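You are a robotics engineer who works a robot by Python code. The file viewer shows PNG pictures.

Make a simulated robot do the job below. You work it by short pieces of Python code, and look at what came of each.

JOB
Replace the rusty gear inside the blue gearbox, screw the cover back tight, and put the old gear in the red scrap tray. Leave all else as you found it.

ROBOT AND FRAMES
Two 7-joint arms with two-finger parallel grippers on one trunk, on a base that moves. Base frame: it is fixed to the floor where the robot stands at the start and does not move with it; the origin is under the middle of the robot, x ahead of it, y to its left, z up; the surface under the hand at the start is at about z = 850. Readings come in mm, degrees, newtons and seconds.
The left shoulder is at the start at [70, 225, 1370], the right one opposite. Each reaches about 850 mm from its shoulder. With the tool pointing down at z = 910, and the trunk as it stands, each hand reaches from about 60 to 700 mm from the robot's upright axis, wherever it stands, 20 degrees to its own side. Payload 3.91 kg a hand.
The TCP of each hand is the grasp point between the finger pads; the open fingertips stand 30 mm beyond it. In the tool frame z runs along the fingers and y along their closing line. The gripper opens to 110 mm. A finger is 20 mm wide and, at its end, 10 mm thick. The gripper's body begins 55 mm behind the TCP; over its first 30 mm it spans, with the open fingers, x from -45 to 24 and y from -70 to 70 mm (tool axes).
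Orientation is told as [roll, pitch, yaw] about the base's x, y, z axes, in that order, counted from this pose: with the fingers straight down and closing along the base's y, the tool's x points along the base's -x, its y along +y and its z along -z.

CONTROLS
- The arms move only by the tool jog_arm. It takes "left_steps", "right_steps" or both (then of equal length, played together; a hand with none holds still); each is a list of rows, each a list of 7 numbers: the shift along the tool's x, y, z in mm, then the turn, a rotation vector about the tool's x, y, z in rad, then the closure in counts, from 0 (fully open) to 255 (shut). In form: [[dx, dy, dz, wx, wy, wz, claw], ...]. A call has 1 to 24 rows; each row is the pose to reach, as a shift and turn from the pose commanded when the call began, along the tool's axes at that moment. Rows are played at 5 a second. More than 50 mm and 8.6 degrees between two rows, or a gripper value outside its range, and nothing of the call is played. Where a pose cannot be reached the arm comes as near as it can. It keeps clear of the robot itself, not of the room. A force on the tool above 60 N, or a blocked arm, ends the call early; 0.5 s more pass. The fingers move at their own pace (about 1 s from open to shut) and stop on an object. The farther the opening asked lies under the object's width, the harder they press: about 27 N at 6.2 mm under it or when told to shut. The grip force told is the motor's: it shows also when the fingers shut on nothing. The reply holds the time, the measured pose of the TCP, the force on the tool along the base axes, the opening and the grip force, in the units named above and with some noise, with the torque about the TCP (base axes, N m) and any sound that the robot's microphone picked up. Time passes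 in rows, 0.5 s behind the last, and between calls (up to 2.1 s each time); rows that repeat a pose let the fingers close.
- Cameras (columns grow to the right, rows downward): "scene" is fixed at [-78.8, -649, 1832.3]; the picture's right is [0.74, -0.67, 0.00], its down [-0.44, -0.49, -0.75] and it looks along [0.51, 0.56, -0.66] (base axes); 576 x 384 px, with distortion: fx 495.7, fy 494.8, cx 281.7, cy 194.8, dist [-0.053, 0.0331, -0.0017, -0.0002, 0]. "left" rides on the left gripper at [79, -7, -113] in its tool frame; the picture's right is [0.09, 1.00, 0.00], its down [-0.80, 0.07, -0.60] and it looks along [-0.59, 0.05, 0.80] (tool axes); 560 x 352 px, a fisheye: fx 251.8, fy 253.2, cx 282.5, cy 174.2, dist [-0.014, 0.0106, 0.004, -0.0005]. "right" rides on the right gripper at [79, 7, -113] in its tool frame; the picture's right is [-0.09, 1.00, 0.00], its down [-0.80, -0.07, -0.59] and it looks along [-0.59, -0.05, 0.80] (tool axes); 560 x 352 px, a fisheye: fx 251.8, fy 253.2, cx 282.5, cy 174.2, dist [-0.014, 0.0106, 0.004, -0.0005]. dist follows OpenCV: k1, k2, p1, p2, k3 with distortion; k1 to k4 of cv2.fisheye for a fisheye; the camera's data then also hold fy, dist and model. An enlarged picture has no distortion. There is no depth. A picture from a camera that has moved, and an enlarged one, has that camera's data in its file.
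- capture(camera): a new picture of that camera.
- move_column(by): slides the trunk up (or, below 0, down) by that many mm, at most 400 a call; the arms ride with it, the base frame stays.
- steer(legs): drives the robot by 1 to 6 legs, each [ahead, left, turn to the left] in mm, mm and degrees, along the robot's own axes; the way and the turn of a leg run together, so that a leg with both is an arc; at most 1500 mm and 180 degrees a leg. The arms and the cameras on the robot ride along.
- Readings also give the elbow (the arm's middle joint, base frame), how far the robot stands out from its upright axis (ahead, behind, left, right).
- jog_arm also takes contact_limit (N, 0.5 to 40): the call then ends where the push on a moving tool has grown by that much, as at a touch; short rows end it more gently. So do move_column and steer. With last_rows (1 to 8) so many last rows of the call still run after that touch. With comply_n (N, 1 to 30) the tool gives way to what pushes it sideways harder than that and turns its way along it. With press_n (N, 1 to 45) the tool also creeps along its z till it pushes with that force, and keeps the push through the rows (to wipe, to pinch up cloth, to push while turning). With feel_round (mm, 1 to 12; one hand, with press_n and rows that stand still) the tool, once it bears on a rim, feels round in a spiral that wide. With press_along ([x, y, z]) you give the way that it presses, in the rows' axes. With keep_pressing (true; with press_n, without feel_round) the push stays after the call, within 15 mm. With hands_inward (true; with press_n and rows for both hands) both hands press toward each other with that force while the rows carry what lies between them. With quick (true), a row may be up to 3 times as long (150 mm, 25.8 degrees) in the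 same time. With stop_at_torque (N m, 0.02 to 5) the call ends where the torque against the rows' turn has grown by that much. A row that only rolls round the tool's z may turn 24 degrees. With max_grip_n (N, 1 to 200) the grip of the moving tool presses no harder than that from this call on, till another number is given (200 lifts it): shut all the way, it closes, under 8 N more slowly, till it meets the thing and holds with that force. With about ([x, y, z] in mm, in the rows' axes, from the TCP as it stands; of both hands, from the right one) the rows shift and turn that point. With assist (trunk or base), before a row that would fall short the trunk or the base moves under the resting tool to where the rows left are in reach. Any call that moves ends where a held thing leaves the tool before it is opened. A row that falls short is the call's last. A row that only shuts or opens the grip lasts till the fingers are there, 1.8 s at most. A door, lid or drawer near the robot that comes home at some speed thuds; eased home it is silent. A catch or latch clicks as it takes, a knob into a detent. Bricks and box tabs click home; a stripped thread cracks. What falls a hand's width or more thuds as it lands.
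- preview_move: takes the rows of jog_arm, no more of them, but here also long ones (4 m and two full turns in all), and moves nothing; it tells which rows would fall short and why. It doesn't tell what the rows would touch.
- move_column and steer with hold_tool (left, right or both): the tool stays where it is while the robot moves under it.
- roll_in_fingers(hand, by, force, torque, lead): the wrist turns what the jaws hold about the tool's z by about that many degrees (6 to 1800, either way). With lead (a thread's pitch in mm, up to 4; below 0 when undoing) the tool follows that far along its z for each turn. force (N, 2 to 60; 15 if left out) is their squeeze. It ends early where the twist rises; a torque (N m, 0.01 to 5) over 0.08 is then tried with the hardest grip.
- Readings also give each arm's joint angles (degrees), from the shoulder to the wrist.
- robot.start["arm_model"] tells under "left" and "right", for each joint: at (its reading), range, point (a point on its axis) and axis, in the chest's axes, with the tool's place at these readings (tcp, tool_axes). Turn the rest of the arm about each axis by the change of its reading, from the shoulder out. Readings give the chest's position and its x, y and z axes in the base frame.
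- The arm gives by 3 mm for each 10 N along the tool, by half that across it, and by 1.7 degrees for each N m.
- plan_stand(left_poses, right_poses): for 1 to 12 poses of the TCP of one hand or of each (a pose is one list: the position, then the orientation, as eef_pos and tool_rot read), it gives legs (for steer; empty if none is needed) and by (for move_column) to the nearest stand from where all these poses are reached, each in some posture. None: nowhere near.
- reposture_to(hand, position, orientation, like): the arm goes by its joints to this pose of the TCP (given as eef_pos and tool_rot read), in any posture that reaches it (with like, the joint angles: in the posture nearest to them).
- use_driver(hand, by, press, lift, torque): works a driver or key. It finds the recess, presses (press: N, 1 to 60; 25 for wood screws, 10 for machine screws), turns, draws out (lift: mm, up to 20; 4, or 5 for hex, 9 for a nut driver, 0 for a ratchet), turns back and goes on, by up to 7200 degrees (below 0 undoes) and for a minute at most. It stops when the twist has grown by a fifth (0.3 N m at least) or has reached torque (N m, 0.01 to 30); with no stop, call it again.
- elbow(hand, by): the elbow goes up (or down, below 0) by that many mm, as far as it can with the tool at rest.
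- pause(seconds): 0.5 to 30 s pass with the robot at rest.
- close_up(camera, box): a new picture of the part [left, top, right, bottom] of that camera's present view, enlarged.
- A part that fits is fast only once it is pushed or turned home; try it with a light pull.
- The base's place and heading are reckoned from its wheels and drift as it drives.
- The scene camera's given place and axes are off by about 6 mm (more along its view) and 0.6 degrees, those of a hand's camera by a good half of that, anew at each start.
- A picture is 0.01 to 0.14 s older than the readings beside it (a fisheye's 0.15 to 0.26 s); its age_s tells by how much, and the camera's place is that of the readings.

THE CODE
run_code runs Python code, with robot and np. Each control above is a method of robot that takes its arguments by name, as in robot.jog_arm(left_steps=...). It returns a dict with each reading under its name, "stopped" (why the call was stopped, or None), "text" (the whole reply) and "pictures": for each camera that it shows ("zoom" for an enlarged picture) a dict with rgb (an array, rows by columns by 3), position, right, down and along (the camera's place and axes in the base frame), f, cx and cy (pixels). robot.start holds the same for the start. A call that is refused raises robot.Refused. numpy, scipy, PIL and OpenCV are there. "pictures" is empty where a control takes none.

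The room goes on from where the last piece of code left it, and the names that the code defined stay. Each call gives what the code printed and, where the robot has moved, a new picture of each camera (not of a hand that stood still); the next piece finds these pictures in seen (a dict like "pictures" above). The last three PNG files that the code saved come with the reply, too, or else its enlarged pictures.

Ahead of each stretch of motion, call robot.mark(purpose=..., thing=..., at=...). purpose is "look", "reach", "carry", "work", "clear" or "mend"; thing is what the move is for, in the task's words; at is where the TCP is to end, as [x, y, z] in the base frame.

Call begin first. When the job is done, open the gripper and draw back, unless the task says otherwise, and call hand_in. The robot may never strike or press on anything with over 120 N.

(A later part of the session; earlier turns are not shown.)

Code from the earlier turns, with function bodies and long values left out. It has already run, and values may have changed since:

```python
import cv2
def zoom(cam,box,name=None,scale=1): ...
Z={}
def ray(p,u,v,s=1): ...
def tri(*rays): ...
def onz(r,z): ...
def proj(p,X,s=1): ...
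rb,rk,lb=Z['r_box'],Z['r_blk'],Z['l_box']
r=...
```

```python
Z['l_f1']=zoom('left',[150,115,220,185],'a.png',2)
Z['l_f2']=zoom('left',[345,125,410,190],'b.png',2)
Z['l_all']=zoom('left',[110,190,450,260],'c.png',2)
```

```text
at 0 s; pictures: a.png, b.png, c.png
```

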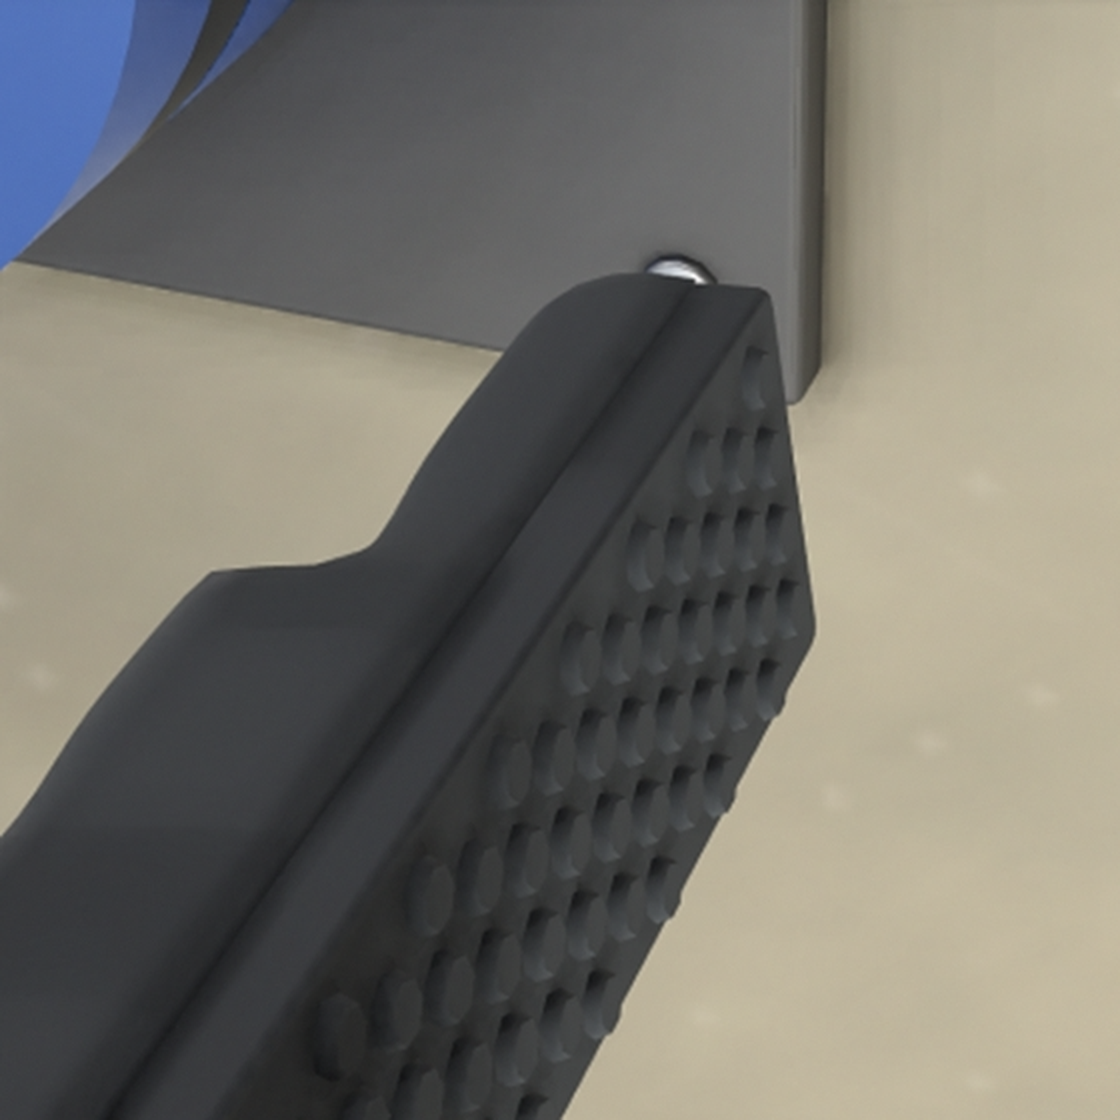

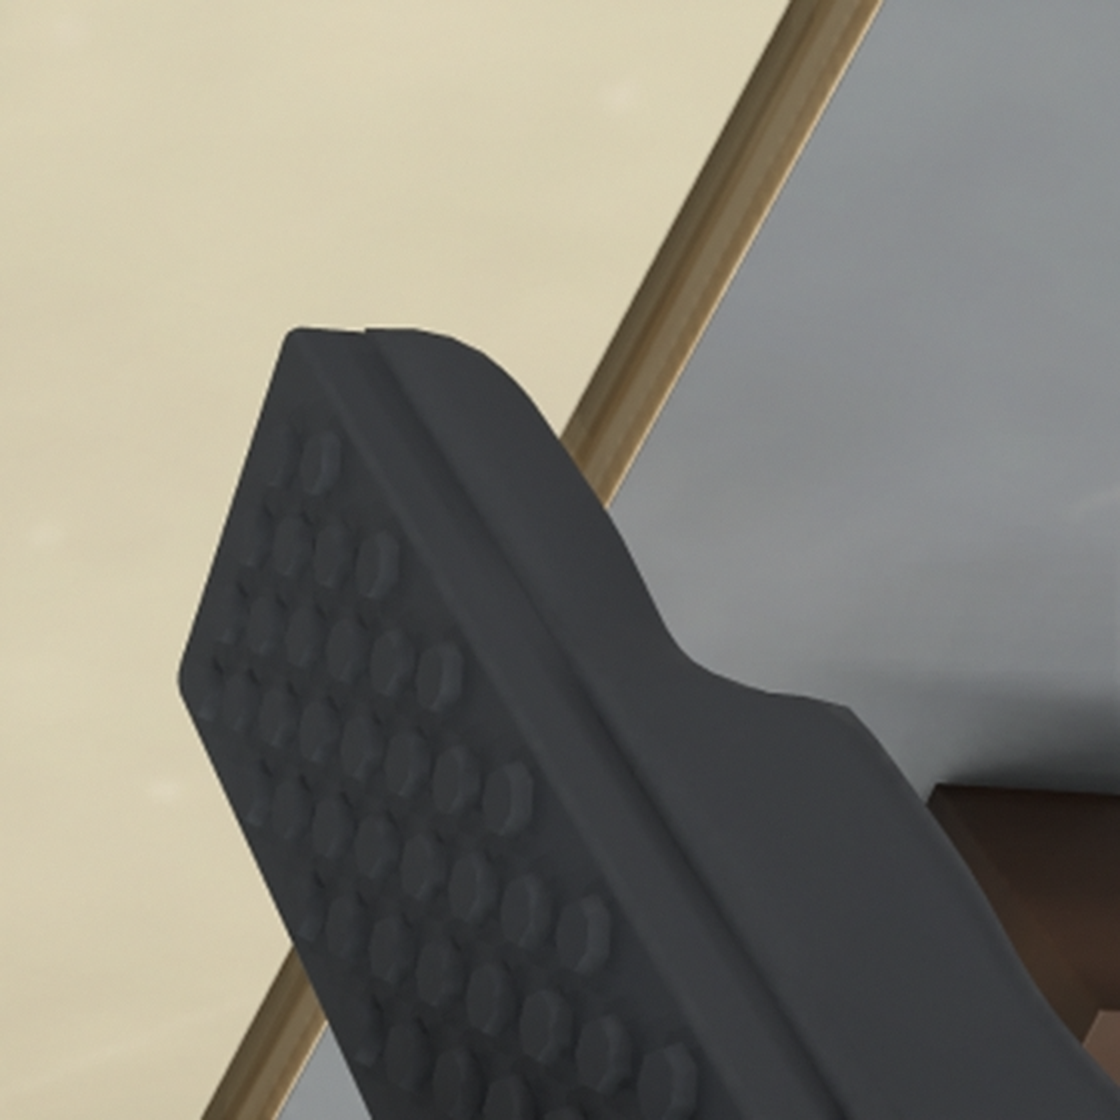

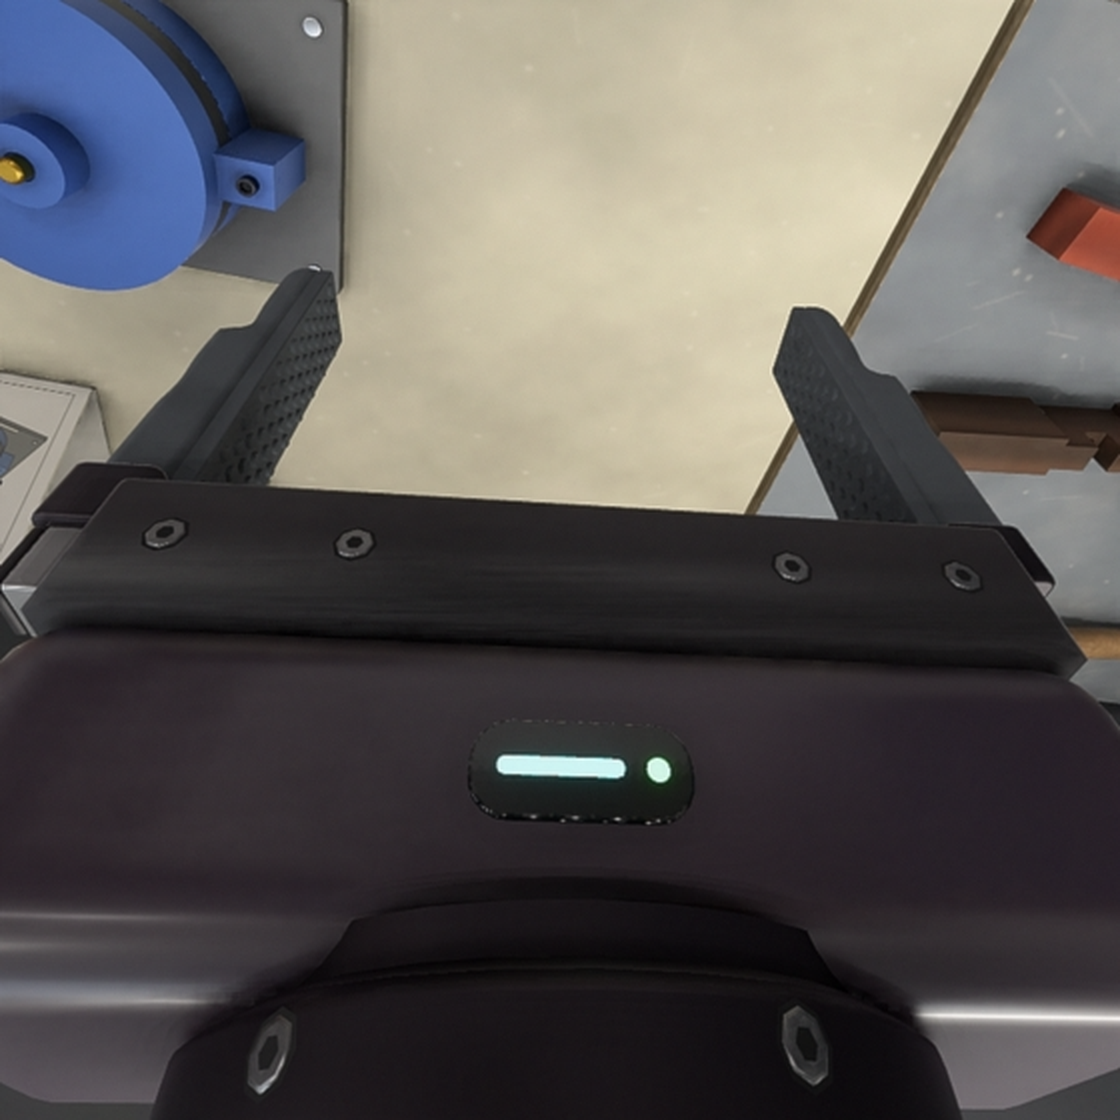

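```python
Z['l_key2']=zoom('left',[5,112,90,158],'a.png',2)
Z['s_box']=zoom('scene',[180,185,275,265],'b.png',2)
Z['r_rv']=zoom('right',[305,100,375,175],'c.png',2)
```

```text
at 0 s; pictures: a.png, b.png, c.png
```

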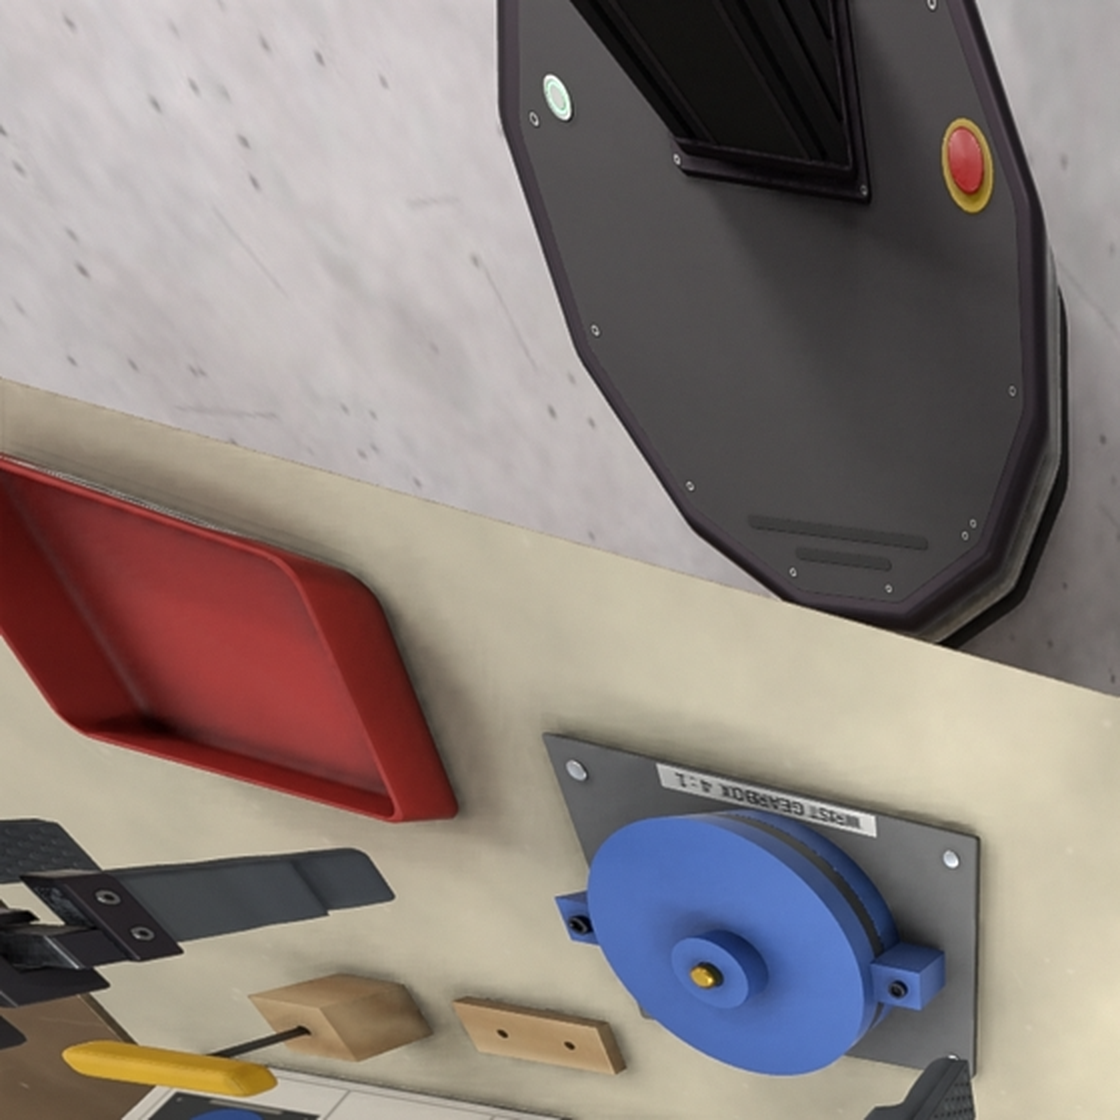

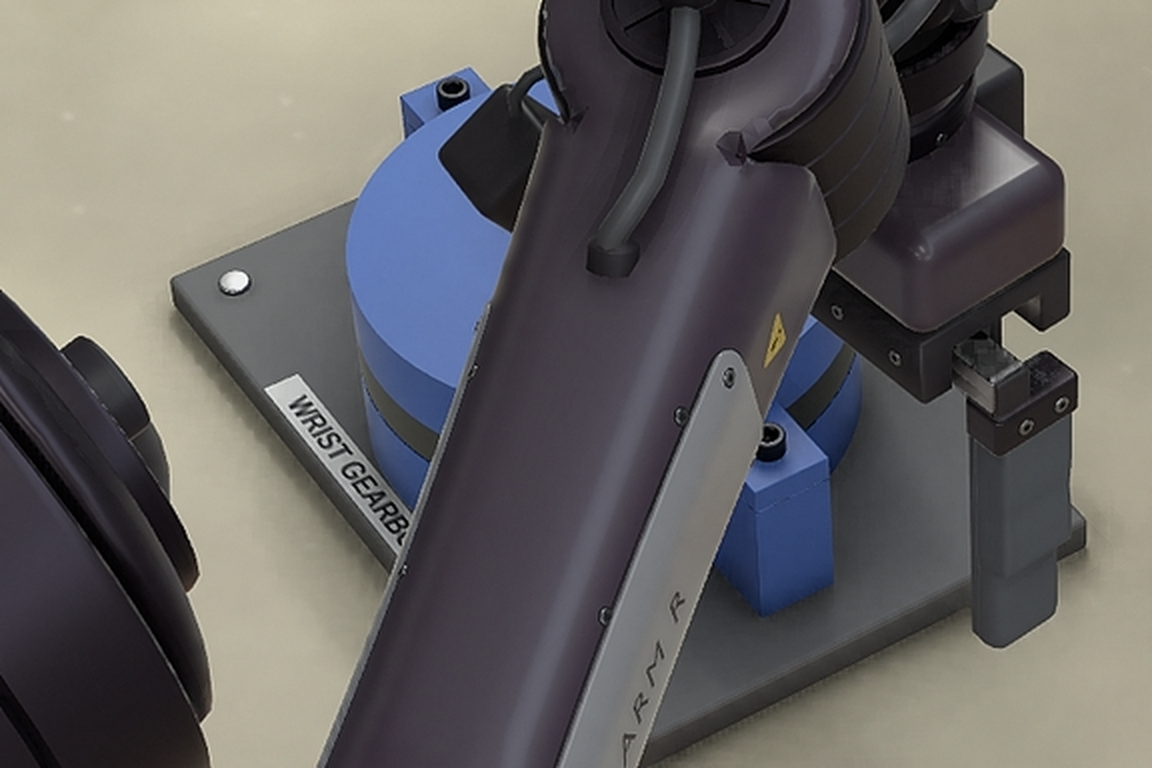

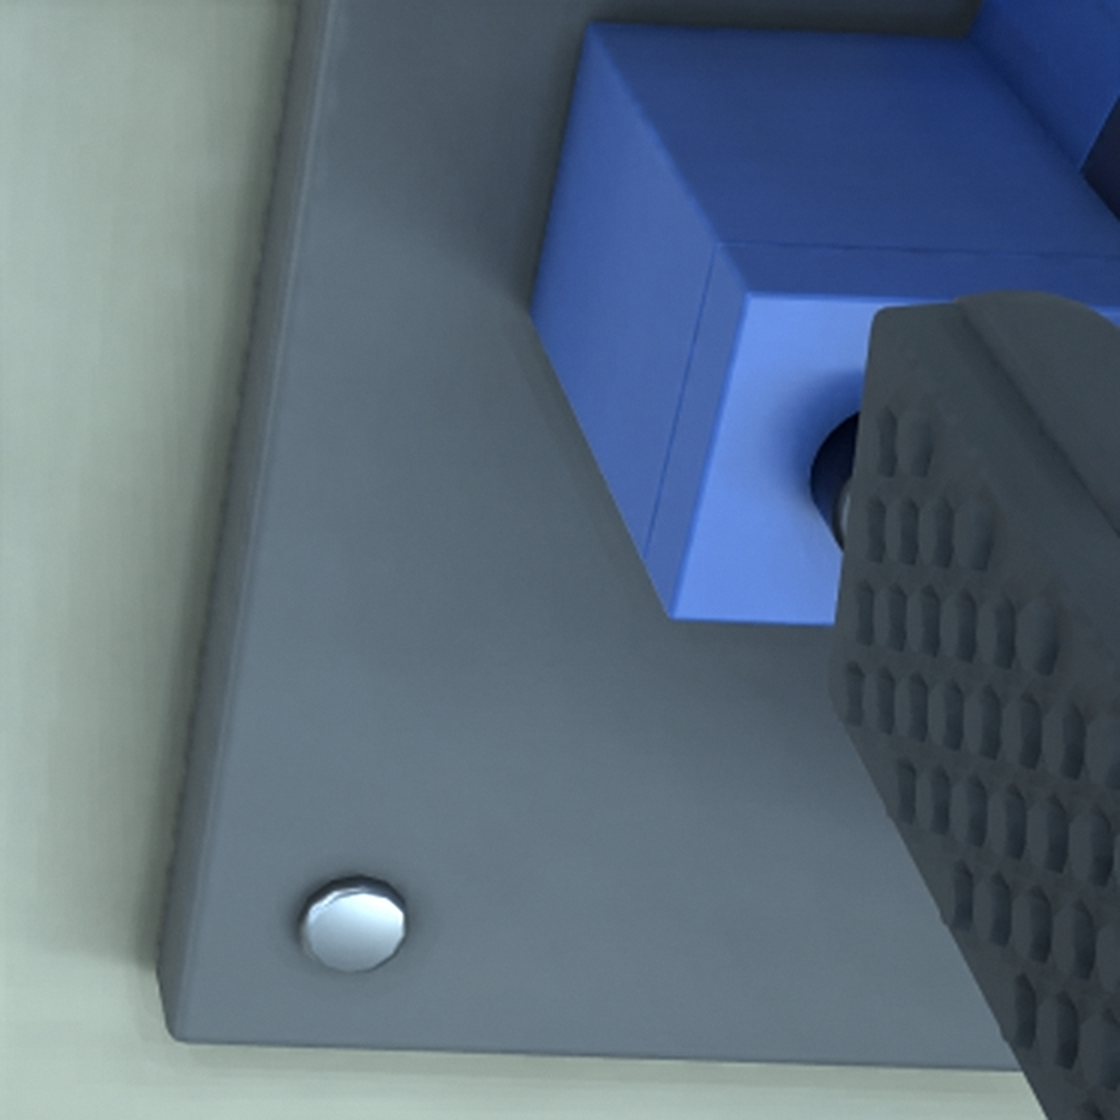

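```python
from scipy.spatial.transform import Rotation as Rot
from scipy.optimize import least_squares
R0=np.diag([-1.,1,-1])
def Rtool(rpy): return Rot.from_euler('xyz',rpy,degrees=True).as_matrix()@R0
def rpy_of(R): return Rot.from_matrix(R@R0).as_euler('xyz',degrees=True)
def Rcam(p):
    M=np.column_stack([p['right'],p['down'],p['along']]); U,_,Vt=np.linalg.svd(M); return U@Vt
st=robot.start
MOUNT={}
for h in ['left','right']:
    Rt=Rtool(st[h+'_tool_rot']); p=st['pictures'][h]
    MOUNT[h]=(Rt.T@(p['position']-np.array(st[h+'_eef_pos'])),Rt.T@Rcam(p))
    print(h,MOUNT[h][0].round(2),MOUNT[h][1].T.round(4))
OBS=[]  # cam, view id, pos, R, xn, yn, sigma(norm), name
def nrm(p,u,v,s):
    u=(u+0.5)/s-0.5; v=(v+0.5)/s-0.5
    return np.array([(u-p['cx'])/p['f'],(v-p['cy'])/p['f']])
def add(cam,view,p,s,feats,sig=2.0):
    for n,uv in feats.items():
        OBS.append(dict(cam=cam,view=view,pos=np.array(p['position'],float),R=Rcam(p),n=nrm(p,uv[0],uv[1],s),sig=sig/s/p['f'],name=n))
add('right','r0',rb,2,dict(shaft=(547,831),screwL=(767,776),rvNR=(105,435),rvNL=(828,471),earR_n=(118,703),earR_f=(103,778),earL_n=(817,731),earL_f=(761,803),lab1=(277,388),lab2=(703,410),lab3=(680,454),lab4=(265,434)),1.5)
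add('left','l0',lb,2,dict(shaft=(526,730),screwL=(912,756),screwR=(278,628),rvNR=(277,320),rvNL=(1018,496),earR_n=(235,572),earR_f=(270,656),earL_n=(955,721),earL_f=(959,794),lab1=(436,307),lab2=(869,411),lab3=(871,452),lab4=(448,351),h1=(132,841),h2=(264,864),bNR=(33,778),bNL=(319,828),bFL=(356,921),bFR=(84,875)),1.5)
add('right','r0',rk,2,dict(h1=(642,614),h2=(885,622),bNR=(497,524),bNL=(1025,542),bFL=(1013,703),bFR=(521,689)),2)
add('scene','s',Z['s_key'],2,dict(h1=(412,355),h2=(299,242),bNR=(410,457),bNL=(175,218),bFL=(304,152),bFR=(541,386),kNR=(639,570),kNL=(528,461),kFR=(775,493),khole=(652,475)),2)
add('scene','s',Z['s_box'],2,dict(screwL=(453,88),screwR=(770,435),rvNL=(234,281),earR_n=(755,490),earR_f=(829,456),earL_n=(400,96),earL_f=(470,68),lab2=(264,388),lab3=(297,374)),2)
add('left','l0',Z['l_key2'],2,dict(kNR=(248,995),kNL=(312,1004),khole=(302,1031)),2)
TOBS=[] # tool-frame obs
def addT(cam,p,s,feats,sig=3.0):
    for n,uv in feats.items(): TOBS.append(dict(cam=cam,n=nrm(p,uv[0],uv[1],s),sig=sig/s/p['f'],name=n))
addT('right',Z['r_f1'],2,dict(fn_m=(711,278),ff_m=(828,612)))
addT('right',Z['r_f2'],2,dict(fn_p=(322,280),ff_p=(273,688)))
addT('left',Z['l_f1'],2,dict(fn_m=(769,290),ff_m=(817,632)))
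addT('left',Z['l_f2'],2,dict(fn_p=(288,326),ff_p=(177,684)))
addT('right',Z['r_all'],2,dict(s2_m=(161,663),s1_m=(323,654),s1_p=(739,628),s2_p=(919,617),led=(587,836)),1.2)
addT('left',Z['l_all'],2,dict(s2_m=(165,532),s1_m=(354,543),s1_p=(791,566),s2_p=(962,575),led=(658,769)),1.2)
CAMS=['scene','left','right']
def BA(viewsig=(0.15,0.03),verbose=True,extra=None):
    names=sorted({o['name'] for o in OBS}); names=[n for n in names if len({o['view'] for o in OBS if o['name']==n})>=2]
    obs=[o for o in OBS if o['name'] in names]
    views=sorted({o['view'] for o in obs if o['cam']!='scene'})
    X0=[]
    for n in names:
        X0.append(tri(*[(o['pos'],(lambda d:d/np.linalg.norm(d))(o['R']@np.r_[o['n'],1])) for o in obs if o['name']==n])[0])
    # tool params: a, ztip, halfw, bx,bz,b1,b2, led xyz
    t0=np.array([10,30,55,22,-60,30,55,24,8,-90.])
    x0=np.r_[np.zeros(18),t0,np.zeros(6*len(views)),np.ravel(X0)]
    nv=6*len(views)
    def unpack(x): return x[:18].reshape(3,6),x[18:28],x[28:28+nv].reshape(-1,6),x[28+nv:].reshape(-1,3)
    def res(x,detail=False):
        c,t,vv,X=unpack(x); out=[];det=[]
        dR=[Rot.from_rotvec(np.radians(ci[3:])).as_matrix() for ci in c]
        vR=[Rot.from_rotvec(np.radians(vi[3:])).as_matrix() for vi in vv]
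        for o in obs:
            i=CAMS.index(o['cam']); R=o['R'];pos=o['pos']
            if i>0:
                j=views.index(o['view']); pos=pos+vv[j,:3]; R=vR[j]@R
            d=(R@dR[i]).T@(X[names.index(o['name'])]-pos-R@c[i,:3])
            e=(d[:2]/d[2]-o['n'])/o['sig']; out+=list(e); det.append((o['view'],o['name'],e.round(1)))
        a,zt,hw,bx,bz,b1,b2=t[:7]
        TP=dict(fn_m=(a,-hw,zt),ff_m=(-a,-hw,zt),fn_p=(a,hw,zt),ff_p=(-a,hw,zt),s1_m=(bx,-b1,bz),s1_p=(bx,b1,bz),s2_m=(bx,-b2,bz),s2_p=(bx,b2,bz),led=t[7:10])
        for o in TOBS:
            i=CAMS.index(o['cam']); pos,R=MOUNT[o['cam']]
            P=o['P'] if 'P' in o else TP[o['name']]
            d=(R@dR[i]).T@(np.array(P)-pos-R@c[i,:3])
            e=(d[:2]/d[2]-o['n'])/o['sig']; out+=list(e); det.append(('T'+o['cam'],o['name'],e.round(1)))
        out+=list(c[0]/np.array([5,5,10,.5,.5,.5]))+list(c[1]/np.array([3,3,4,.35,.35,.35]))+list(c[2]/np.array([3,3,4,.35,.35,.35]))
        out+=[(a-10)/0.3,(zt-30)/0.4,(hw-55.3)/0.4]
        out+=list((vv/np.array([viewsig[0]]*3+[viewsig[1]]*3)).ravel())
        P=dict(zip(names,X))
        if extra: out+=extra(P)
        return det if detail else np.array(out)
    s=least_squares(res,x0,loss='soft_l1',f_scale=2.0,x_scale='jac')
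    c,t,vv,X=unpack(s.x)
    sd=np.sqrt(np.diag(np.linalg.pinv(s.jac.T@s.jac))); sc,stt,sv,sX=unpack(sd)
    global CAL,PT,VIEWD
    CAL=dict(zip(CAMS,c)); PT=dict(zip(names,X)); VIEWD=dict(zip(views,vv))
    if verbose:
        print('cost',round(s.cost,1),'n',len(s.fun)-len(x0))
        for i,k in enumerate(CAMS): print(k,c[i].round(2),sc[i].round(2))
        print('tool',t.round(2))
        for k,v in VIEWD.items(): print(k,v.round(2))
        for n,xx,ss in zip(names,X,sX): print(n,xx.round(1),ss.round(1))
        print([d for d in res(s.x,True) if np.abs(d[2]).max()>2])
def lev(P):
    out=[]
    for grp in [['earR_n','earR_f','earL_n','earL_f'],['rvNR','rvNL','rvFR','rvFL'],['lab1','lab2','lab3','lab4'],['h1','h2','bNR','bNL','bFL','bFR'],['screwL','screwR'],['kNR','kNL','kFR','kFL','khole']]:
        g=[P[n][2] for n in grp if n in P]
        out+=[(z-np.mean(g))/0.1 for z in g]
    return out
BA(extra=lev)
```

```text
left [  78.08   -8.33 -111.55] [[ 0.089   0.996  -0.0027]
 [-0.801   0.07   -0.5946]
 [-0.5921  0.0551  0.804 ]]
right [  79.09    6.41 -110.94] [[-0.0871  0.9962 -0.0022]
 [-0.8    -0.0713 -0.5958]
 [-0.5937 -0.0501  0.8031]]
cost 20.1 n 100
scene [ 1.    1.84 -1.94  0.39  0.24 -0.3 ] [3.86 3.99 3.44 0.17 0.17 0.1 ]
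left [ 2.48 -1.8  -3.67  0.29  0.11  0.14] [0.21 0.52 1.13 0.15 0.07 0.05]
right [ 3.69  2.34  0.15 -0.19  0.05 -0.11] [0.33 0.55 1.11 0.18 0.11 0.06]
tool [  9.67  30.02  55.3   22.31 -62.23  25.45  46.37  22.9    6.72 -86.15]
l0 [ 0.02 -0.    0.    0.   -0.    0.01]
r0 [-0.02  0.   -0.    0.01  0.   -0.  ]
bFL [ 6.076e+02 -5.000e-01  8.596e+02] [1.1 0.5 1.5]
bFR [595.6 -94.6 859.6] [1.  0.7 1.5]
bNL [568.4   4.8 859.6] [1.  0.5 1.5]
bNR [556.6 -89.2 859.6] [0.9 0.7 1.5]
earL_f [513.4 269.8 909.8] [0.8 0.4 1.2]
earL_n [490.  272.6 909.8] [0.8 0.4 1.2]
earR_f [487.9  71.7 909.9] [0.8 0.4 1.2]
earR_n [464.6  74.4 909.9] [0.7 0.4 1.2]
h1 [579.3 -67.5 859.6] [1.  0.6 1.5]
h2 [584.9 -22.7 859.6] [1.  0.6 1.5]
kNL [ 549.5 -131.   898.4] [1.1 0.8 1.6]
kNR [ 545.6 -169.   898.3] [1.1 0.9 1.6]
khole [ 567.9 -152.3  898.4] [1.1 0.9 1.6]
lab1 [398.3 123.2 860.3] [0.8 0.4 1.3]
lab2 [413.7 242.6 860.3] [0.8 0.4 1.3]
lab3 [424.4 241.3 860.3] [0.8 0.4 1.3]
lab4 [409.1 121.9 860.3] [0.8 0.4 1.3]
rvNL [432.6 285.3 861.5] [0.8 0.4 1.3]
rvNR [405.5  76.6 861.5] [0.8 0.4 1.3]
screwL [500.2 259.7 915.5] [0.8 0.4 1.3]
screwR [477.7  83.9 915.5] [0.8 0.5 1.3]
shaft [488.7 172.  951. ] [0.7 0.3 1.2]
[('Tright', 'ff_p', array([ 0. , -2.2]))]
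at 0 s; pictures: none, as the robot has not moved
```

```python
def cp(p,cam):
    c=CAL[cam]; R=Rcam(p); R2=R@Rot.from_rotvec(np.radians(c[3:])).as_matrix()
    q=dict(p); q['position']=np.array(p['position'])+R@c[:3]; q['right'],q['down'],q['along']=R2.T; return q
sk=cp(Z['s_key'],'scene'); lk=cp(Z['l_key2'],'left')
print('handle end R',tri(ray(sk,772,392,2),ray(lk,68,1052,2)))
print('handle end L',tri(ray(sk,552,185,2),ray(lk,268,1078,2)))
print('shaft low',tri(ray(sk,648,478,2),ray(lk,300,1032,2)))
print('shaft up',tri(ray(sk,656,350,2),ray(lk,222,1054,2)))
for z in (960,970,980): print(z,onz(ray(sk,775,372,2),z),onz(ray(sk,560,168,2),z))
print('holder bottom',onz(ray(sk,626,710,2),850),'top',onz(ray(sk,639,570,2),898.4))
sg=cp(Z['s_gear'],'scene')
print('gear bottom front',onz(ray(sg,562,493,2),850))
for z in (870,875,880,885): print('hub top',z,onz(ray(sg,565,324,2),z), np.linalg.norm(onz(ray(sg,520,324,2),z)-onz(ray(sg,610,324,2),z)),np.linalg.norm(onz(ray(sg,463,390,2),z-15)-onz(ray(sg,661,390,2),z-15)))
ra=cp(Z['r_all'],'right'); 
print('tray',tri(ray(ra,505,308,2),ray(lk,395,818,2)),tri(ray(ra,118,263,2),ray(lk,76,728,2)),onz(ray(lk,285,565,2),885))
lbc=cp(lb,'left'); rbc=cp(rb,'right')
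for z in (918,922,926,930):
    pts=np.array([onz(ray(lbc,u,v,2),z) for u,v in [(300,555),(470,412),(846,770),(690,924),(330,680),(600,452),(790,627)]])
    pts2=np.array([onz(ray(rbc,u,v,2),z) for u,v in [(801,625),(630,490),(234,742),(475,960),(728,800),(430,541)]])
    print(z,np.linalg.norm(pts[:,:2]-[488.9,171.9],axis=1).round(1),np.linalg.norm(pts2[:,:2]-[488.9,171.9],axis=1).round(1))
for z in (940,942,944,946):
    pts=np.array([onz(ray(lbc,u,v,2),z) for u,v in [(466,692),(510,650),(618,748),(574,790)]])
    pts2=np.array([onz(ray(rbc,u,v,2),z) for u,v in [(450,845),(565,750),(615,785),(495,878)]])
    print(z,np.linalg.norm(pts[:,:2]-[488.9,171.9],axis=1).round(1),np.linalg.norm(pts2[:,:2]-[488.9,171.9],axis=1).round(1))
rv=cp(Z['r_rv'],'right')
for z in (900,902,904): print('ear bottom',z,onz(ray(rv,718,243,2),z),onz(ray(rv,747,293,2),909.8))
```

```text
handle end R (array([ 557.7, -188.9,  963.9]), [0.71, 0.71])
handle end L (array([ 573.1, -109.5,  954.4]), [1.55, 1.55])
shaft low (array([ 567.4, -152.5,  899.2]), [1.25, 1.25])
shaft up (array([ 566.9, -149.8,  938.5]), [0.36, 0.36])
960 [ 566.2 -183.2  960. ] [ 575.9 -110.1  960. ]
970 [ 558.8 -188.6  970. ] [ 568.4 -116.3  970. ]
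980 [ 551.4 -194.   980. ] [ 560.9 -122.5  980. ]
holder bottom [ 545.3 -170.4  850. ] top [ 545.3 -169.3  898.4]
gear bottom front [767.9 167.  850. ]
hub top 870 [788.6 188.3 870. ] 18.344754018519804 40.435256892964105
hub top 875 [784.  183.9 875. ] 18.19587865424475 40.227353877678816
hub top 880 [779.5 179.5 880. ] 18.128982321134295 40.011623311232995
hub top 885 [775.  175.2 885. ] 17.98777362543799 39.80376866579348
tray (array([435.9, -16. , 885.7]), [0.52, 0.52]) (array([ 408.5, -161.2,  879.3]), [0.57, 0.57]) [335.1   6.1 885. ]
918 [76.4 72.2 69.7 75.3 78.1 69.4 66.4] [77.3 71.3 68.5 78.7 79.8 69.7]
922 [73.5 72.4 71.4 73.3 74.3 70.8 68.8] [74.2 71.8 70.6 73.9 74.8 71.7]
926 [70.7 72.8 73.1 71.2 70.4 72.4 71.3] [71.3 72.6 72.9 69.1 69.8 74. ]
930 [67.9 73.3 74.9 69.3 66.6 73.9 73.6] [68.6 73.4 75.  64.5 64.8 76.1]
940 [21.8 18.8 16.9 20.8] [17.2 17.1 22.4 22.5]
942 [20.3 19.1 18.  19.8] [17.7 17.7 20.9 20.9]
944 [19.  19.6 19.1 19. ] [18.5 18.7 19.4 19.4]
946 [17.7 20.2 20.4 18.3] [19.4 19.7 18.3 18. ]
ear bottom 900 [465.4  75.2 900. ] [464.7  74.8 909.8]
ear bottom 902 [464.5  74.7 902. ] [464.7  74.8 909.8]
ear bottom 904 [463.6  74.2 904. ] [464.7  74.8 909.8]
at 0 s; pictures: none, as the robot has not moved
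```

```python
from scipy.interpolate import CubicSpline, PchipInterpolator
S=dict(robot.start)
GRIP={'left':0,'right':0}
def cnt(w): return float(np.clip(255*(1-w/110.),0,255))
def pose(h): return np.array(S[h+'_eef_pos'],float),Rtool(S[h+'_tool_rot'])
def upd(r,show=('left','right')):
    global LAST
    LAST=r
    for k,v in r.items():
        if k not in('pictures','text'): S[k]=v
    print('t',r.get('clock'),'stopped',r.get('stopped'))
    for h in show:
        print(' ',h,r[h+'_eef_pos'],r[h+'_tool_rot'],'F',r[h+'_force'],'T',r[h+'_wrist_torque'],'w',r[h+'_width'],'g',r[h+'_grip_force'],'q',r[h+'_joint angles'])
    for k in r:
        if k not in robot.start and k not in ('taken',): print('  ',k,r[k])
    return r
def Ry(yaw): return Rtool([0,0,yaw])
def path_rows(h,wps,n=None,v=170.,wv=33.,grip=None,hold=0,gspan=(0,1),ease=True):
    """wps: list of (pos, R or yaw); smooth path from the present pose"""
    p0,Rs=pose(h); P=[p0];RV=[np.zeros(3)]
    for p,R in wps:
        if R is None: R=Rs
        if np.isscalar(R): R=Ry(R)
        P.append(np.array(p,float)); RV.append(Rot.from_matrix(Rs.T@R).as_rotvec())
    P=np.array(P);RV=np.array(RV)
    seg=np.maximum(np.linalg.norm(np.diff(P,axis=0),axis=1)/v,np.degrees(np.linalg.norm(np.diff(RV,axis=0),axis=1))/wv)+1e-4
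    s=np.r_[0,np.cumsum(seg)]; T=s[-1]
    f=PchipInterpolator(s,np.c_[P,RV]) if len(P)>2 else (lambda t:np.c_[P,RV][0]+np.outer(t/T,np.c_[P,RV][1]-np.c_[P,RV][0]))
    auto=n is None
    if auto: n=max(2,int(np.ceil(T*5))+(2 if ease else 0))
    while True:
        w=np.ones(n)
        if ease and n>=4: w[0]=w[-1]=0.35; w[1]=w[-2]=0.8
        t=np.cumsum(w)/w.sum()*T
        Q=f(t); A=np.vstack([np.r_[p0,0,0,0],Q])
        ok=np.linalg.norm(np.diff(A[:,:3],axis=0),axis=1).max()<49 and np.degrees(np.linalg.norm(np.diff(A[:,3:],axis=0),axis=1)).max()<8.4
        if ok or not auto: break
        n+=1
    g0=GRIP[h]; g1=g0 if grip is None else grip
    rows=[]
    for i,q in enumerate(Q):
        a=np.clip(((i+1)/n-gspan[0])/max(gspan[1]-gspan[0],1e-6),0,1)
        rows.append([*(Rs.T@(q[:3]-p0)),*q[3:],g0+(g1-g0)*a])
    rows+= [rows[-1]]*hold
    return [[float(x) for x in r] for r in rows]
def jog(h,rows,**kw):
    r=robot.jog_arm(**{h+'_steps':rows},**kw); GRIP[h]=rows[-1][6]
    return upd(r,(h,))
def go(h,wps,jk={},**kw): return jog(h,path_rows(h,wps,**kw),**jk)
def prev(h,wps,**kw):
    r=robot.preview_move(**{h+'_steps':path_rows(h,wps,**kw)}); print(r['text']); return r
prev('right',[((505,-85,1040),45),((566,-149,1020),83),((566,-149,958),83)])
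robot.mark(purpose='reach',thing='hex key',at=[566,-149,958])
r=go('right',[((505,-85,1040),45)],grip=cnt(48))
print(r['text'])
```

```text
right hand would fall short: row 1, 2, 3, 4, 5, 6, 7, 8, 9, 10, 11, 12, 13, 14, 15, 16, 17 (row 1: the arm would meet the robot's body; short by 4.0 mm and 1.0 degrees; another posture of the arm reaches the last pose; with assist the robot looks for a place from which the rows are in reach)
t 1.4 stopped None
  right [443.3, 3.3, 1009.1] [-0.2, 0.3, 0.5] F [1.0, 0.2, -0.1] T [-0.01, 0.0, -0.02] w 103.0 g 0.0 q [12.2, -7.3, -30.6, 98.0, 0.0, -112.2, 30.9]
   right hand out of reach, approached as far as the arm can row 1 (row 1: the arm would meet the robot's body; short by 4.0 mm and 1.0 degrees)
   right joints allow a turn about the tool's z of [160.0, 0.0]
clock: 1.4
left_eef_pos: [457.4, 418.4, 1136.1]
left_tool_rot: [-0.1, 0.1, -0.1]
left_force: [0.9, -0.3, -0.8]
left_wrist_torque: [0.01, -0.01, 0.01]
left_width: 110.1
left_grip_force: 0.0
left_joint angles: [-32.7, 127.1, 14.5, 101.5, -60.2, 25.3, 123.8]
left_elbow: [186.4, 460.3, 1514.8]
right_eef_pos: [443.3, 3.3, 1009.1]
right_tool_rot: [-0.2, 0.3, 0.5]
right_force: [1.0, 0.2, -0.1]
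right_wrist_torque: [-0.01, 0.0, -0.02]
right_width: 103.0
right_grip_force: 0.0
right_joint angles: [12.2, -7.3, -30.6, 98.0, 0.0, -112.2, 30.9]
right_elbow: [147.2, -177.3, 1084.9]
right hand out of reach, approached as far as the arm can: row 1 (row 1: the arm would meet the robot's body; short by 4.0 mm and 1.0 degrees)
right joints allow a turn about the tool's z of: [160.0, 0.0]
trunk travel left (down, up): [-865.0, 75.0]
robot x, y, heading: [0.6, -2.5, 0.0]
stands out: [510.0, 265.0, 541.0, 284.0]
chest position: [6.0, 2.8, 1370.0]
chest axes: [[1.0, 0.0, -0.0035], [0.0, 1.0, -0.002], [0.0035, 0.002, 1.0]]
at 1 s; pictures: scene, right
```

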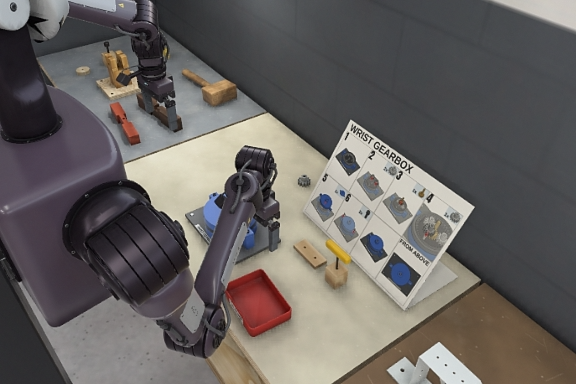

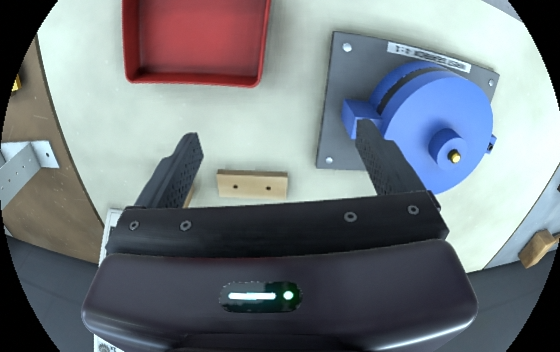

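```python
AM=robot.start['arm_model']
def FK(h,q,chest=None,full=False):
    m=AM[h]; R=np.eye(3); t=np.zeros(3); pts=[]
    for i in range(7):
        a=np.array(m['axis'][i]);a/=np.linalg.norm(a); p=np.array(m['point'][i])
        pts.append(R@p+t)
        Ri=Rot.from_rotvec(a*np.radians(q[i]-m['at'][i])).as_matrix()
        t=R@(p-Ri@p)+t; R=R@Ri
    C=np.array(S['chest axes']).T; c=np.array(S['chest position'] if chest is None else chest)
    P=c+C@(R@np.array(m['tcp'])+t); RT=C@R@np.array(m['tool_axes']).T
    if full: return P,RT,[c+C@p for p in pts]
    return P,RT
def IK(h,p,R,q0,elz=None,chest=None,wq=0.02):
    if np.isscalar(R): R=Ry(R)
    rg=np.array(AM[h]['range'])
    def f(q):
        P,RT,pts=FK(h,q,chest,True)
        o=list(P-p)+list(np.degrees(Rot.from_matrix(R.T@RT).as_rotvec())*3)+list(wq*(q-q0))
        if elz is not None: o.append((pts[3][2]-elz)*0.3)
        return o
    s=least_squares(f,np.clip(q0,rg[:,0]+1.1,rg[:,1]-1.1),bounds=(rg[:,0]+1,rg[:,1]-1))
    P,RT,pts=FK(h,s.x,chest,True)
    return s.x.round(1),round(float(np.linalg.norm(P-p)),1),pts[3].round(0)
print(FK('right',S['right_joint angles'])[0])
q0=np.array(S['right_joint angles'])
for name,p,y in [('mid',(505,-85,1040),45),('key',(566,-149,958),83),('keyup',(566,-149,1060),83),('sR',(478,84,1015),83),('sL',(500,260,1015),83)]:
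    for ez in (1130,1200,1280,1360,1440):
        print(name,ez,*IK('right',np.array(p),y,q0,ez))
for h in ['right']:
    p=seen[h]; Rt=Rtool(S[h+'_tool_rot']); print(Rt.T@(p['position']-np.array(S[h+'_eef_pos'])),(Rt.T@Rcam(p)).T.round(4))
```

```text
[4.41710598e+02 7.63626994e-01 1.01166496e+03]
mid 1130 [  18.7   -6.4  -16.2   95.2   -1.7 -114.   -26.1] 2.8 [ 185. -186. 1094.]
mid 1200 [  18.   -14.6   -4.4   93.8  -29.1 -114.    -9.6] 6.9 [ 180. -148. 1101.]
mid 1280 [  18.9  -18.8    2.2   92.2  -42.5 -114.    -1.9] 11.1 [ 182. -129. 1108.]
mid 1360 [  20.   -21.8    7.4   90.8  -51.8 -114.     3.1] 14.7 [ 185. -116. 1114.]
mid 1440 [  21.1  -22.     8.3   89.3  -53.2 -114.     4.3] 18.7 [ 190. -115. 1117.]
key 1130 [  32.6   -7.1    9.9   63.   -68.5 -102.2  -19.6] 0.0 [ 249. -191. 1130.]
key 1200 [  39.2   -6.3   11.9   52.1  -83.  -102.8   -5.3] 4.3 [ 275. -196. 1151.]
key 1280 [ 62.1   3.4 -33.4  20.4 -83.  -59.    9. ] 26.8 [ 344. -232. 1245.]
key 1360 [ 73.5  -4.6 -73.    3.  -83.  -19.2  12.4] 24.5 [ 358. -182. 1291.]
key 1440 [ 73.7  -4.4 -71.3   3.  -83.  -20.9  12.1] 25.5 [ 359. -183. 1293.]
keyup 1130 [  29.    -4.7   -6.8   85.1   -2.  -114.   -72.9] 1.6 [ 233. -198. 1118.]
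keyup 1200 [  30.2  -10.4    3.7   82.7  -26.3 -114.   -56.8] 7.0 [ 237. -172. 1125.]
keyup 1280 [  32.4  -13.1    9.8   79.5  -39.5 -114.   -47.9] 13.8 [ 245. -160. 1133.]
keyup 1360 [  35.1  -14.4   14.2   75.7  -48.7 -114.   -41.3] 21.5 [ 255. -155. 1143.]
keyup 1440 [  39.   -14.7   18.    69.4  -57.5 -114.   -33.9] 32.4 [ 270. -155. 1155.]
sR 1130 [  22.8  -22.   -22.1   76.1  -33.1 -108.8  -22. ] 0.3 [ 195. -105. 1123.]
sR 1200 [  23.9  -22.   -22.6   74.7  -31.9 -108.9  -22.5] 3.2 [ 200. -105. 1126.]
sR 1280 [  25.3  -22.   -23.3   72.9  -30.1 -109.1  -23.4] 6.8 [ 205. -105. 1129.]
sR 1360 [  43.5  -22.   -55.1   48.7   83.  -114.  -111.6] 21.1 [ 267.  -97. 1181.]
sR 1440 [  43.9  -22.   -55.4   48.3   83.  -114.  -111.6] 22.1 [ 268.  -97. 1182.]
sL 1130 [ 50.  -22.  -49.7  47.3 -62.5 -61.6  33.4] 32.1 [ 288.  -98. 1205.]
sL 1200 [ 59.5 -22.  -60.7  42.2 -69.2 -46.2  46.8] 31.9 [ 310.  -96. 1241.]
sL 1280 [ 70.3 -22.  -79.   41.3 -70.  -24.5  60.4] 32.9 [ 327.  -94. 1282.]
sL 1360 [ 80.7 -22.  -98.4  45.6 -64.3  -3.3  74.2] 34.9 [ 338.  -94. 1323.]
sL 1440 [  88.7  -22.  -111.6   51.3  -55.8    9.9   85.6] 38.0 [ 342.  -95. 1357.]
[  78.43701677    6.38476278 -113.11383295] [[-0.0894  0.996  -0.0012]
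 [-0.7991 -0.0725 -0.5969]
 [-0.5946 -0.0524  0.8023]]
at 1 s; pictures: none, as the robot has not moved
```

```python
p=robot.capture(camera='left')['pictures']['left']; print(p['position'],p['right'],p['along'],p['down'])
p=robot.capture(camera='right')['pictures']['right']; print(p['position'],p['right'],p['along'],p['down'])
print({k:v for k,v in seen['right'].items() if k!='rgb'})
RP=[[566,-149,958,0,0,83],[566,-149,1040,0,0,83],[478,84,1015,0,0,83],[500,260,1015,0,0,83],[500,260,1015,0,0,30],[500,260,1015,0,0,130]]
LP=[[478,84,945,0,0,-97],[500,260,945,0,0,-97],[579,-67,895,0,0,-97],[489,172,960,0,0,-7],[779,180,895,0,0,0],[390,-60,930,0,0,-45],[480,390,900,0,0,-7]]
for kw in [dict(right_poses=RP),dict(left_poses=LP),dict(left_poses=LP,right_poses=RP)]:
    r=robot.plan_stand(**kw); print(r['text'])
```

```text
[ 379.6  410.6 1247.8] [-8.720e-02  9.962e-01  2.000e-04] [ 0.5899  0.0518 -0.8058] [0.8027 0.0701 0.5922]
[ 365.4    9.4 1122.6] [ 0.0807  0.9968 -0.0028] [ 0.5908 -0.0501 -0.8053] [ 0.8027 -0.0634  0.5929]
{'position': array([ 365.4,    9.4, 1122.6]), 'right': array([ 0.0807,  0.9968, -0.0028]), 'down': array([ 0.8027, -0.0634,  0.5929]), 'along': array([ 0.5908, -0.0501, -0.8053]), 'f': 251.8, 'cx': 282.5, 'cy': 174.2, 'fy': 253.2, 'dist': array([-0.014 ,  0.0106,  0.004 , -0.0005]), 'model': 'fisheye', 'age_s': 0.206}
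legs: [[0.0, 75.0, 0.0], [0.0, 0.0, 30.0]]
by: 0.0
legs: [[0.0, 0.0, -30.0]]
by: -200.0
legs: None
by: None
at 1 s; pictures: scene
```

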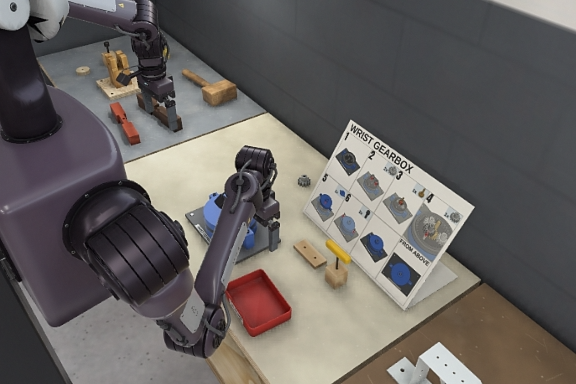

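```python
def fish(p,X):
    d=Rcam(p).T@(np.array(X,float)-p['position']); r=np.hypot(d[0],d[1]); th=np.arctan2(r,d[2]); k=p['dist']
    if p.get('model')=='fisheye':
        td=th*(1+k[0]*th**2+k[1]*th**4+k[2]*th**6+k[3]*th**8); xy=d[:2]/max(r,1e-9)*td
    else:
        x,y=d[:2]/d[2]; r2=x*x+y*y; g=1+k[0]*r2+k[1]*r2*r2+k[4]*r2**3
        xy=np.array([x*g+2*k[2]*x*y+k[3]*(r2+2*x*x),y*g+k[2]*(r2+2*y*y)+2*k[3]*x*y])
    return np.array([p['cx']+p['f']*xy[0],p['cy']+p['fy']*xy[1]])
def feat_match(pa,pb):
    ga=cv2.cvtColor(pa['rgb'],cv2.COLOR_RGB2GRAY);gb=cv2.cvtColor(pb['rgb'],cv2.COLOR_RGB2GRAY)
    return ga,gb
def track(pa,uv,s,pb,X,half=14):
    # template from pa at uv (scale s), search in pb round projection of X
    ua=(np.array(uv)+0.5)/s-0.5
    k=pb['f']/pa['f']
    ga=cv2.cvtColor(pa['rgb'],cv2.COLOR_RGB2GRAY).astype(np.float32);gb=cv2.cvtColor(pb['rgb'],cv2.COLOR_RGB2GRAY).astype(np.float32)
    ub=proj(pb,X); U=4
    def patch(g,c,h,sc):
        xs=(np.arange(-h*U,h*U+1)/U)*sc
        mx,my=np.meshgrid(c[0]+xs,c[1]+xs); return cv2.remap(g,mx.astype(np.float32),my.astype(np.float32),cv2.INTER_CUBIC,borderMode=cv2.BORDER_REPLICATE)
    T=patch(ga,ua,half,1); I=patch(gb,ub,half+10,k)
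    m=cv2.matchTemplate(I,T,cv2.TM_CCOEFF_NORMED); _,mx,_,loc=cv2.minMaxLoc(m)
    return ub+(np.array(loc)/U-10)*k,mx
p1=zoom('right',[320,30,510,200]); p2=zoom('right',[160,130,300,230])
fs=[]
for pa,pb,ff in [(rb,p1,dict(shaft=(547,831),screwL=(767,776),rvNR=(105,435),rvNL=(828,471),lab1=(277,388),lab2=(703,410))),(rk,p2,dict(h1=(642,614),h2=(885,622),bNL=(1025,542)))]:
    for n,uv in ff.items():
        u,sc=track(pa,uv,2,cp(pb,'right'),PT[n],10); print(n,(u-proj(cp(pb,'right'),PT[n])).round(2),((np.array(uv)+.5)/2-.5-proj(cp(pa,'right'),PT[n])).round(2),round(sc,2))
rng=np.random.default_rng(0)
def allIK(h,p,y,chest,n=12):
    rg=np.array(AM[h]['range']); out=[]
    for i in range(n):
        q,e,el=IK(h,np.array(p,float),y,rng.uniform(rg[:,0],rg[:,1])*0.8,None,chest,wq=0.002)
        if e<1: out.append((q,el,np.minimum(q-rg[:,0],rg[:,1]-q)[:6].min()))
    return out
import time;t=time.time()
for dz in (0,-150,-300):
    o=allIK('right',(500,260,1015),83,[6,2.8,1370+dz])
    print(dz,len(o)); 
    for a in sorted(o,key=lambda a:-a[2])[:3]: print('  ',a)
print(time.time()-t)
```

```text
shaft [-1.5   0.75] [-0.09  0.29] 1.0
screwL [-1.5   0.75] [-0.18  0.01] 1.0
rvNR [-1.75 -0.5 ] [ 0.02 -0.01] 0.99
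rvNL [-1.75  0.25] [-0.27 -0.36] 0.99
lab1 [-1.75 -0.5 ] [-0.13 -0.18] 1.0
lab2 [-2.    0.25] [-0.43 -0.11] 1.0
h1 [-5.5  1. ] [-0.17  0.28] 1.0
h2 [-4.75  1.25] [-0.03  0.43] 1.0
bNL [-4.75  1.  ] [-0.09  0.49] 0.99
0 0
-150 0
-300 0
4.904569387435913
at 1 s; pictures: 036_zoom.png, 037_zoom.png
```

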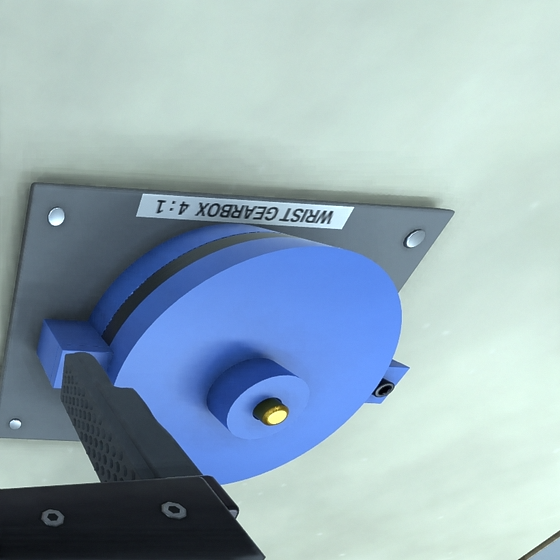

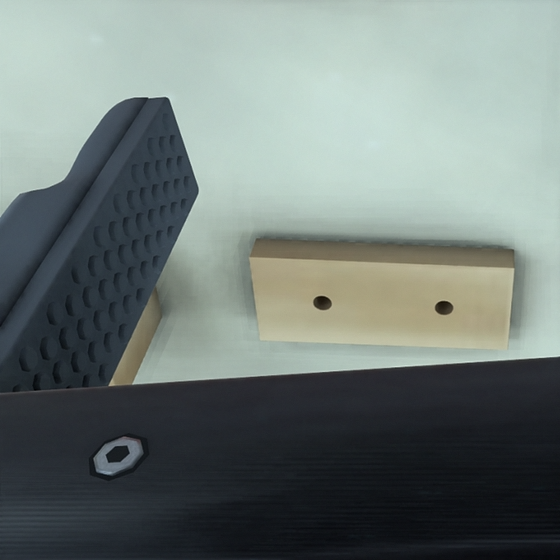

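```python
def pnp(items,cam,prior=(5,1.0)):
    # items: (pic, uv(1x), X)
    p=cp(items[0][0],cam); R=Rcam(p); pos=p['position']
    def f(x):
        Rn=Rot.from_rotvec(np.radians(x[3:])).as_matrix()@R; o=[]
        for pic,uv,X in items:
            d=Rn.T@(X-pos-x[:3]); o+=list((d[:2]/d[2]-nrm(pic,uv[0],uv[1],1))*pic['f']/0.3)
        return np.r_[o,x[:3]/prior[0],x[3:]/prior[1]]
    s=least_squares(f,np.zeros(6)); return s.x.round(2),np.sqrt(np.diag(np.linalg.inv(s.jac.T@s.jac))).round(2),round(s.cost,1)
A=[];B=[]
for pa,pb,ff in [(rb,p1,dict(shaft=(547,831),screwL=(767,776),rvNR=(105,435),rvNL=(828,471),lab1=(277,388),lab2=(703,410),earL_n=(817,731))),(rk,p2,dict(h1=(642,614),h2=(885,622),bNL=(1025,542),bFR=(521,689)))]:
    for n,uv in ff.items():
        u,sc=track(pa,uv,2,cp(pb,'right'),PT[n],10); ua=(np.array(uv)+.5)/2-.5
        X=onz(ray(cp(pa,'right'),*ua),PT[n][2]); o,d=ray(cp(pa,'right'),*ua); X=o+d*(PT[n][2]-o[2])/d[2]
        B.append((pb,u,X))
print(pnp(B,'right'))
print(np.degrees(Rot.from_matrix(Rcam(p1)@Rcam(rb).T).as_rotvec()),p1['position']-rb['position'])
```

```text
(array([ 1.2 ,  0.87, -0.68,  0.05,  0.13,  0.16]), array([0.4 , 0.25, 0.29, 0.05, 0.09, 0.02]), np.float64(1.1))
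[-0.16817958  0.02963096  0.36535121] [ 0.4 -2.9  1.6]
at 1 s; pictures: none, as the robot has not moved
```

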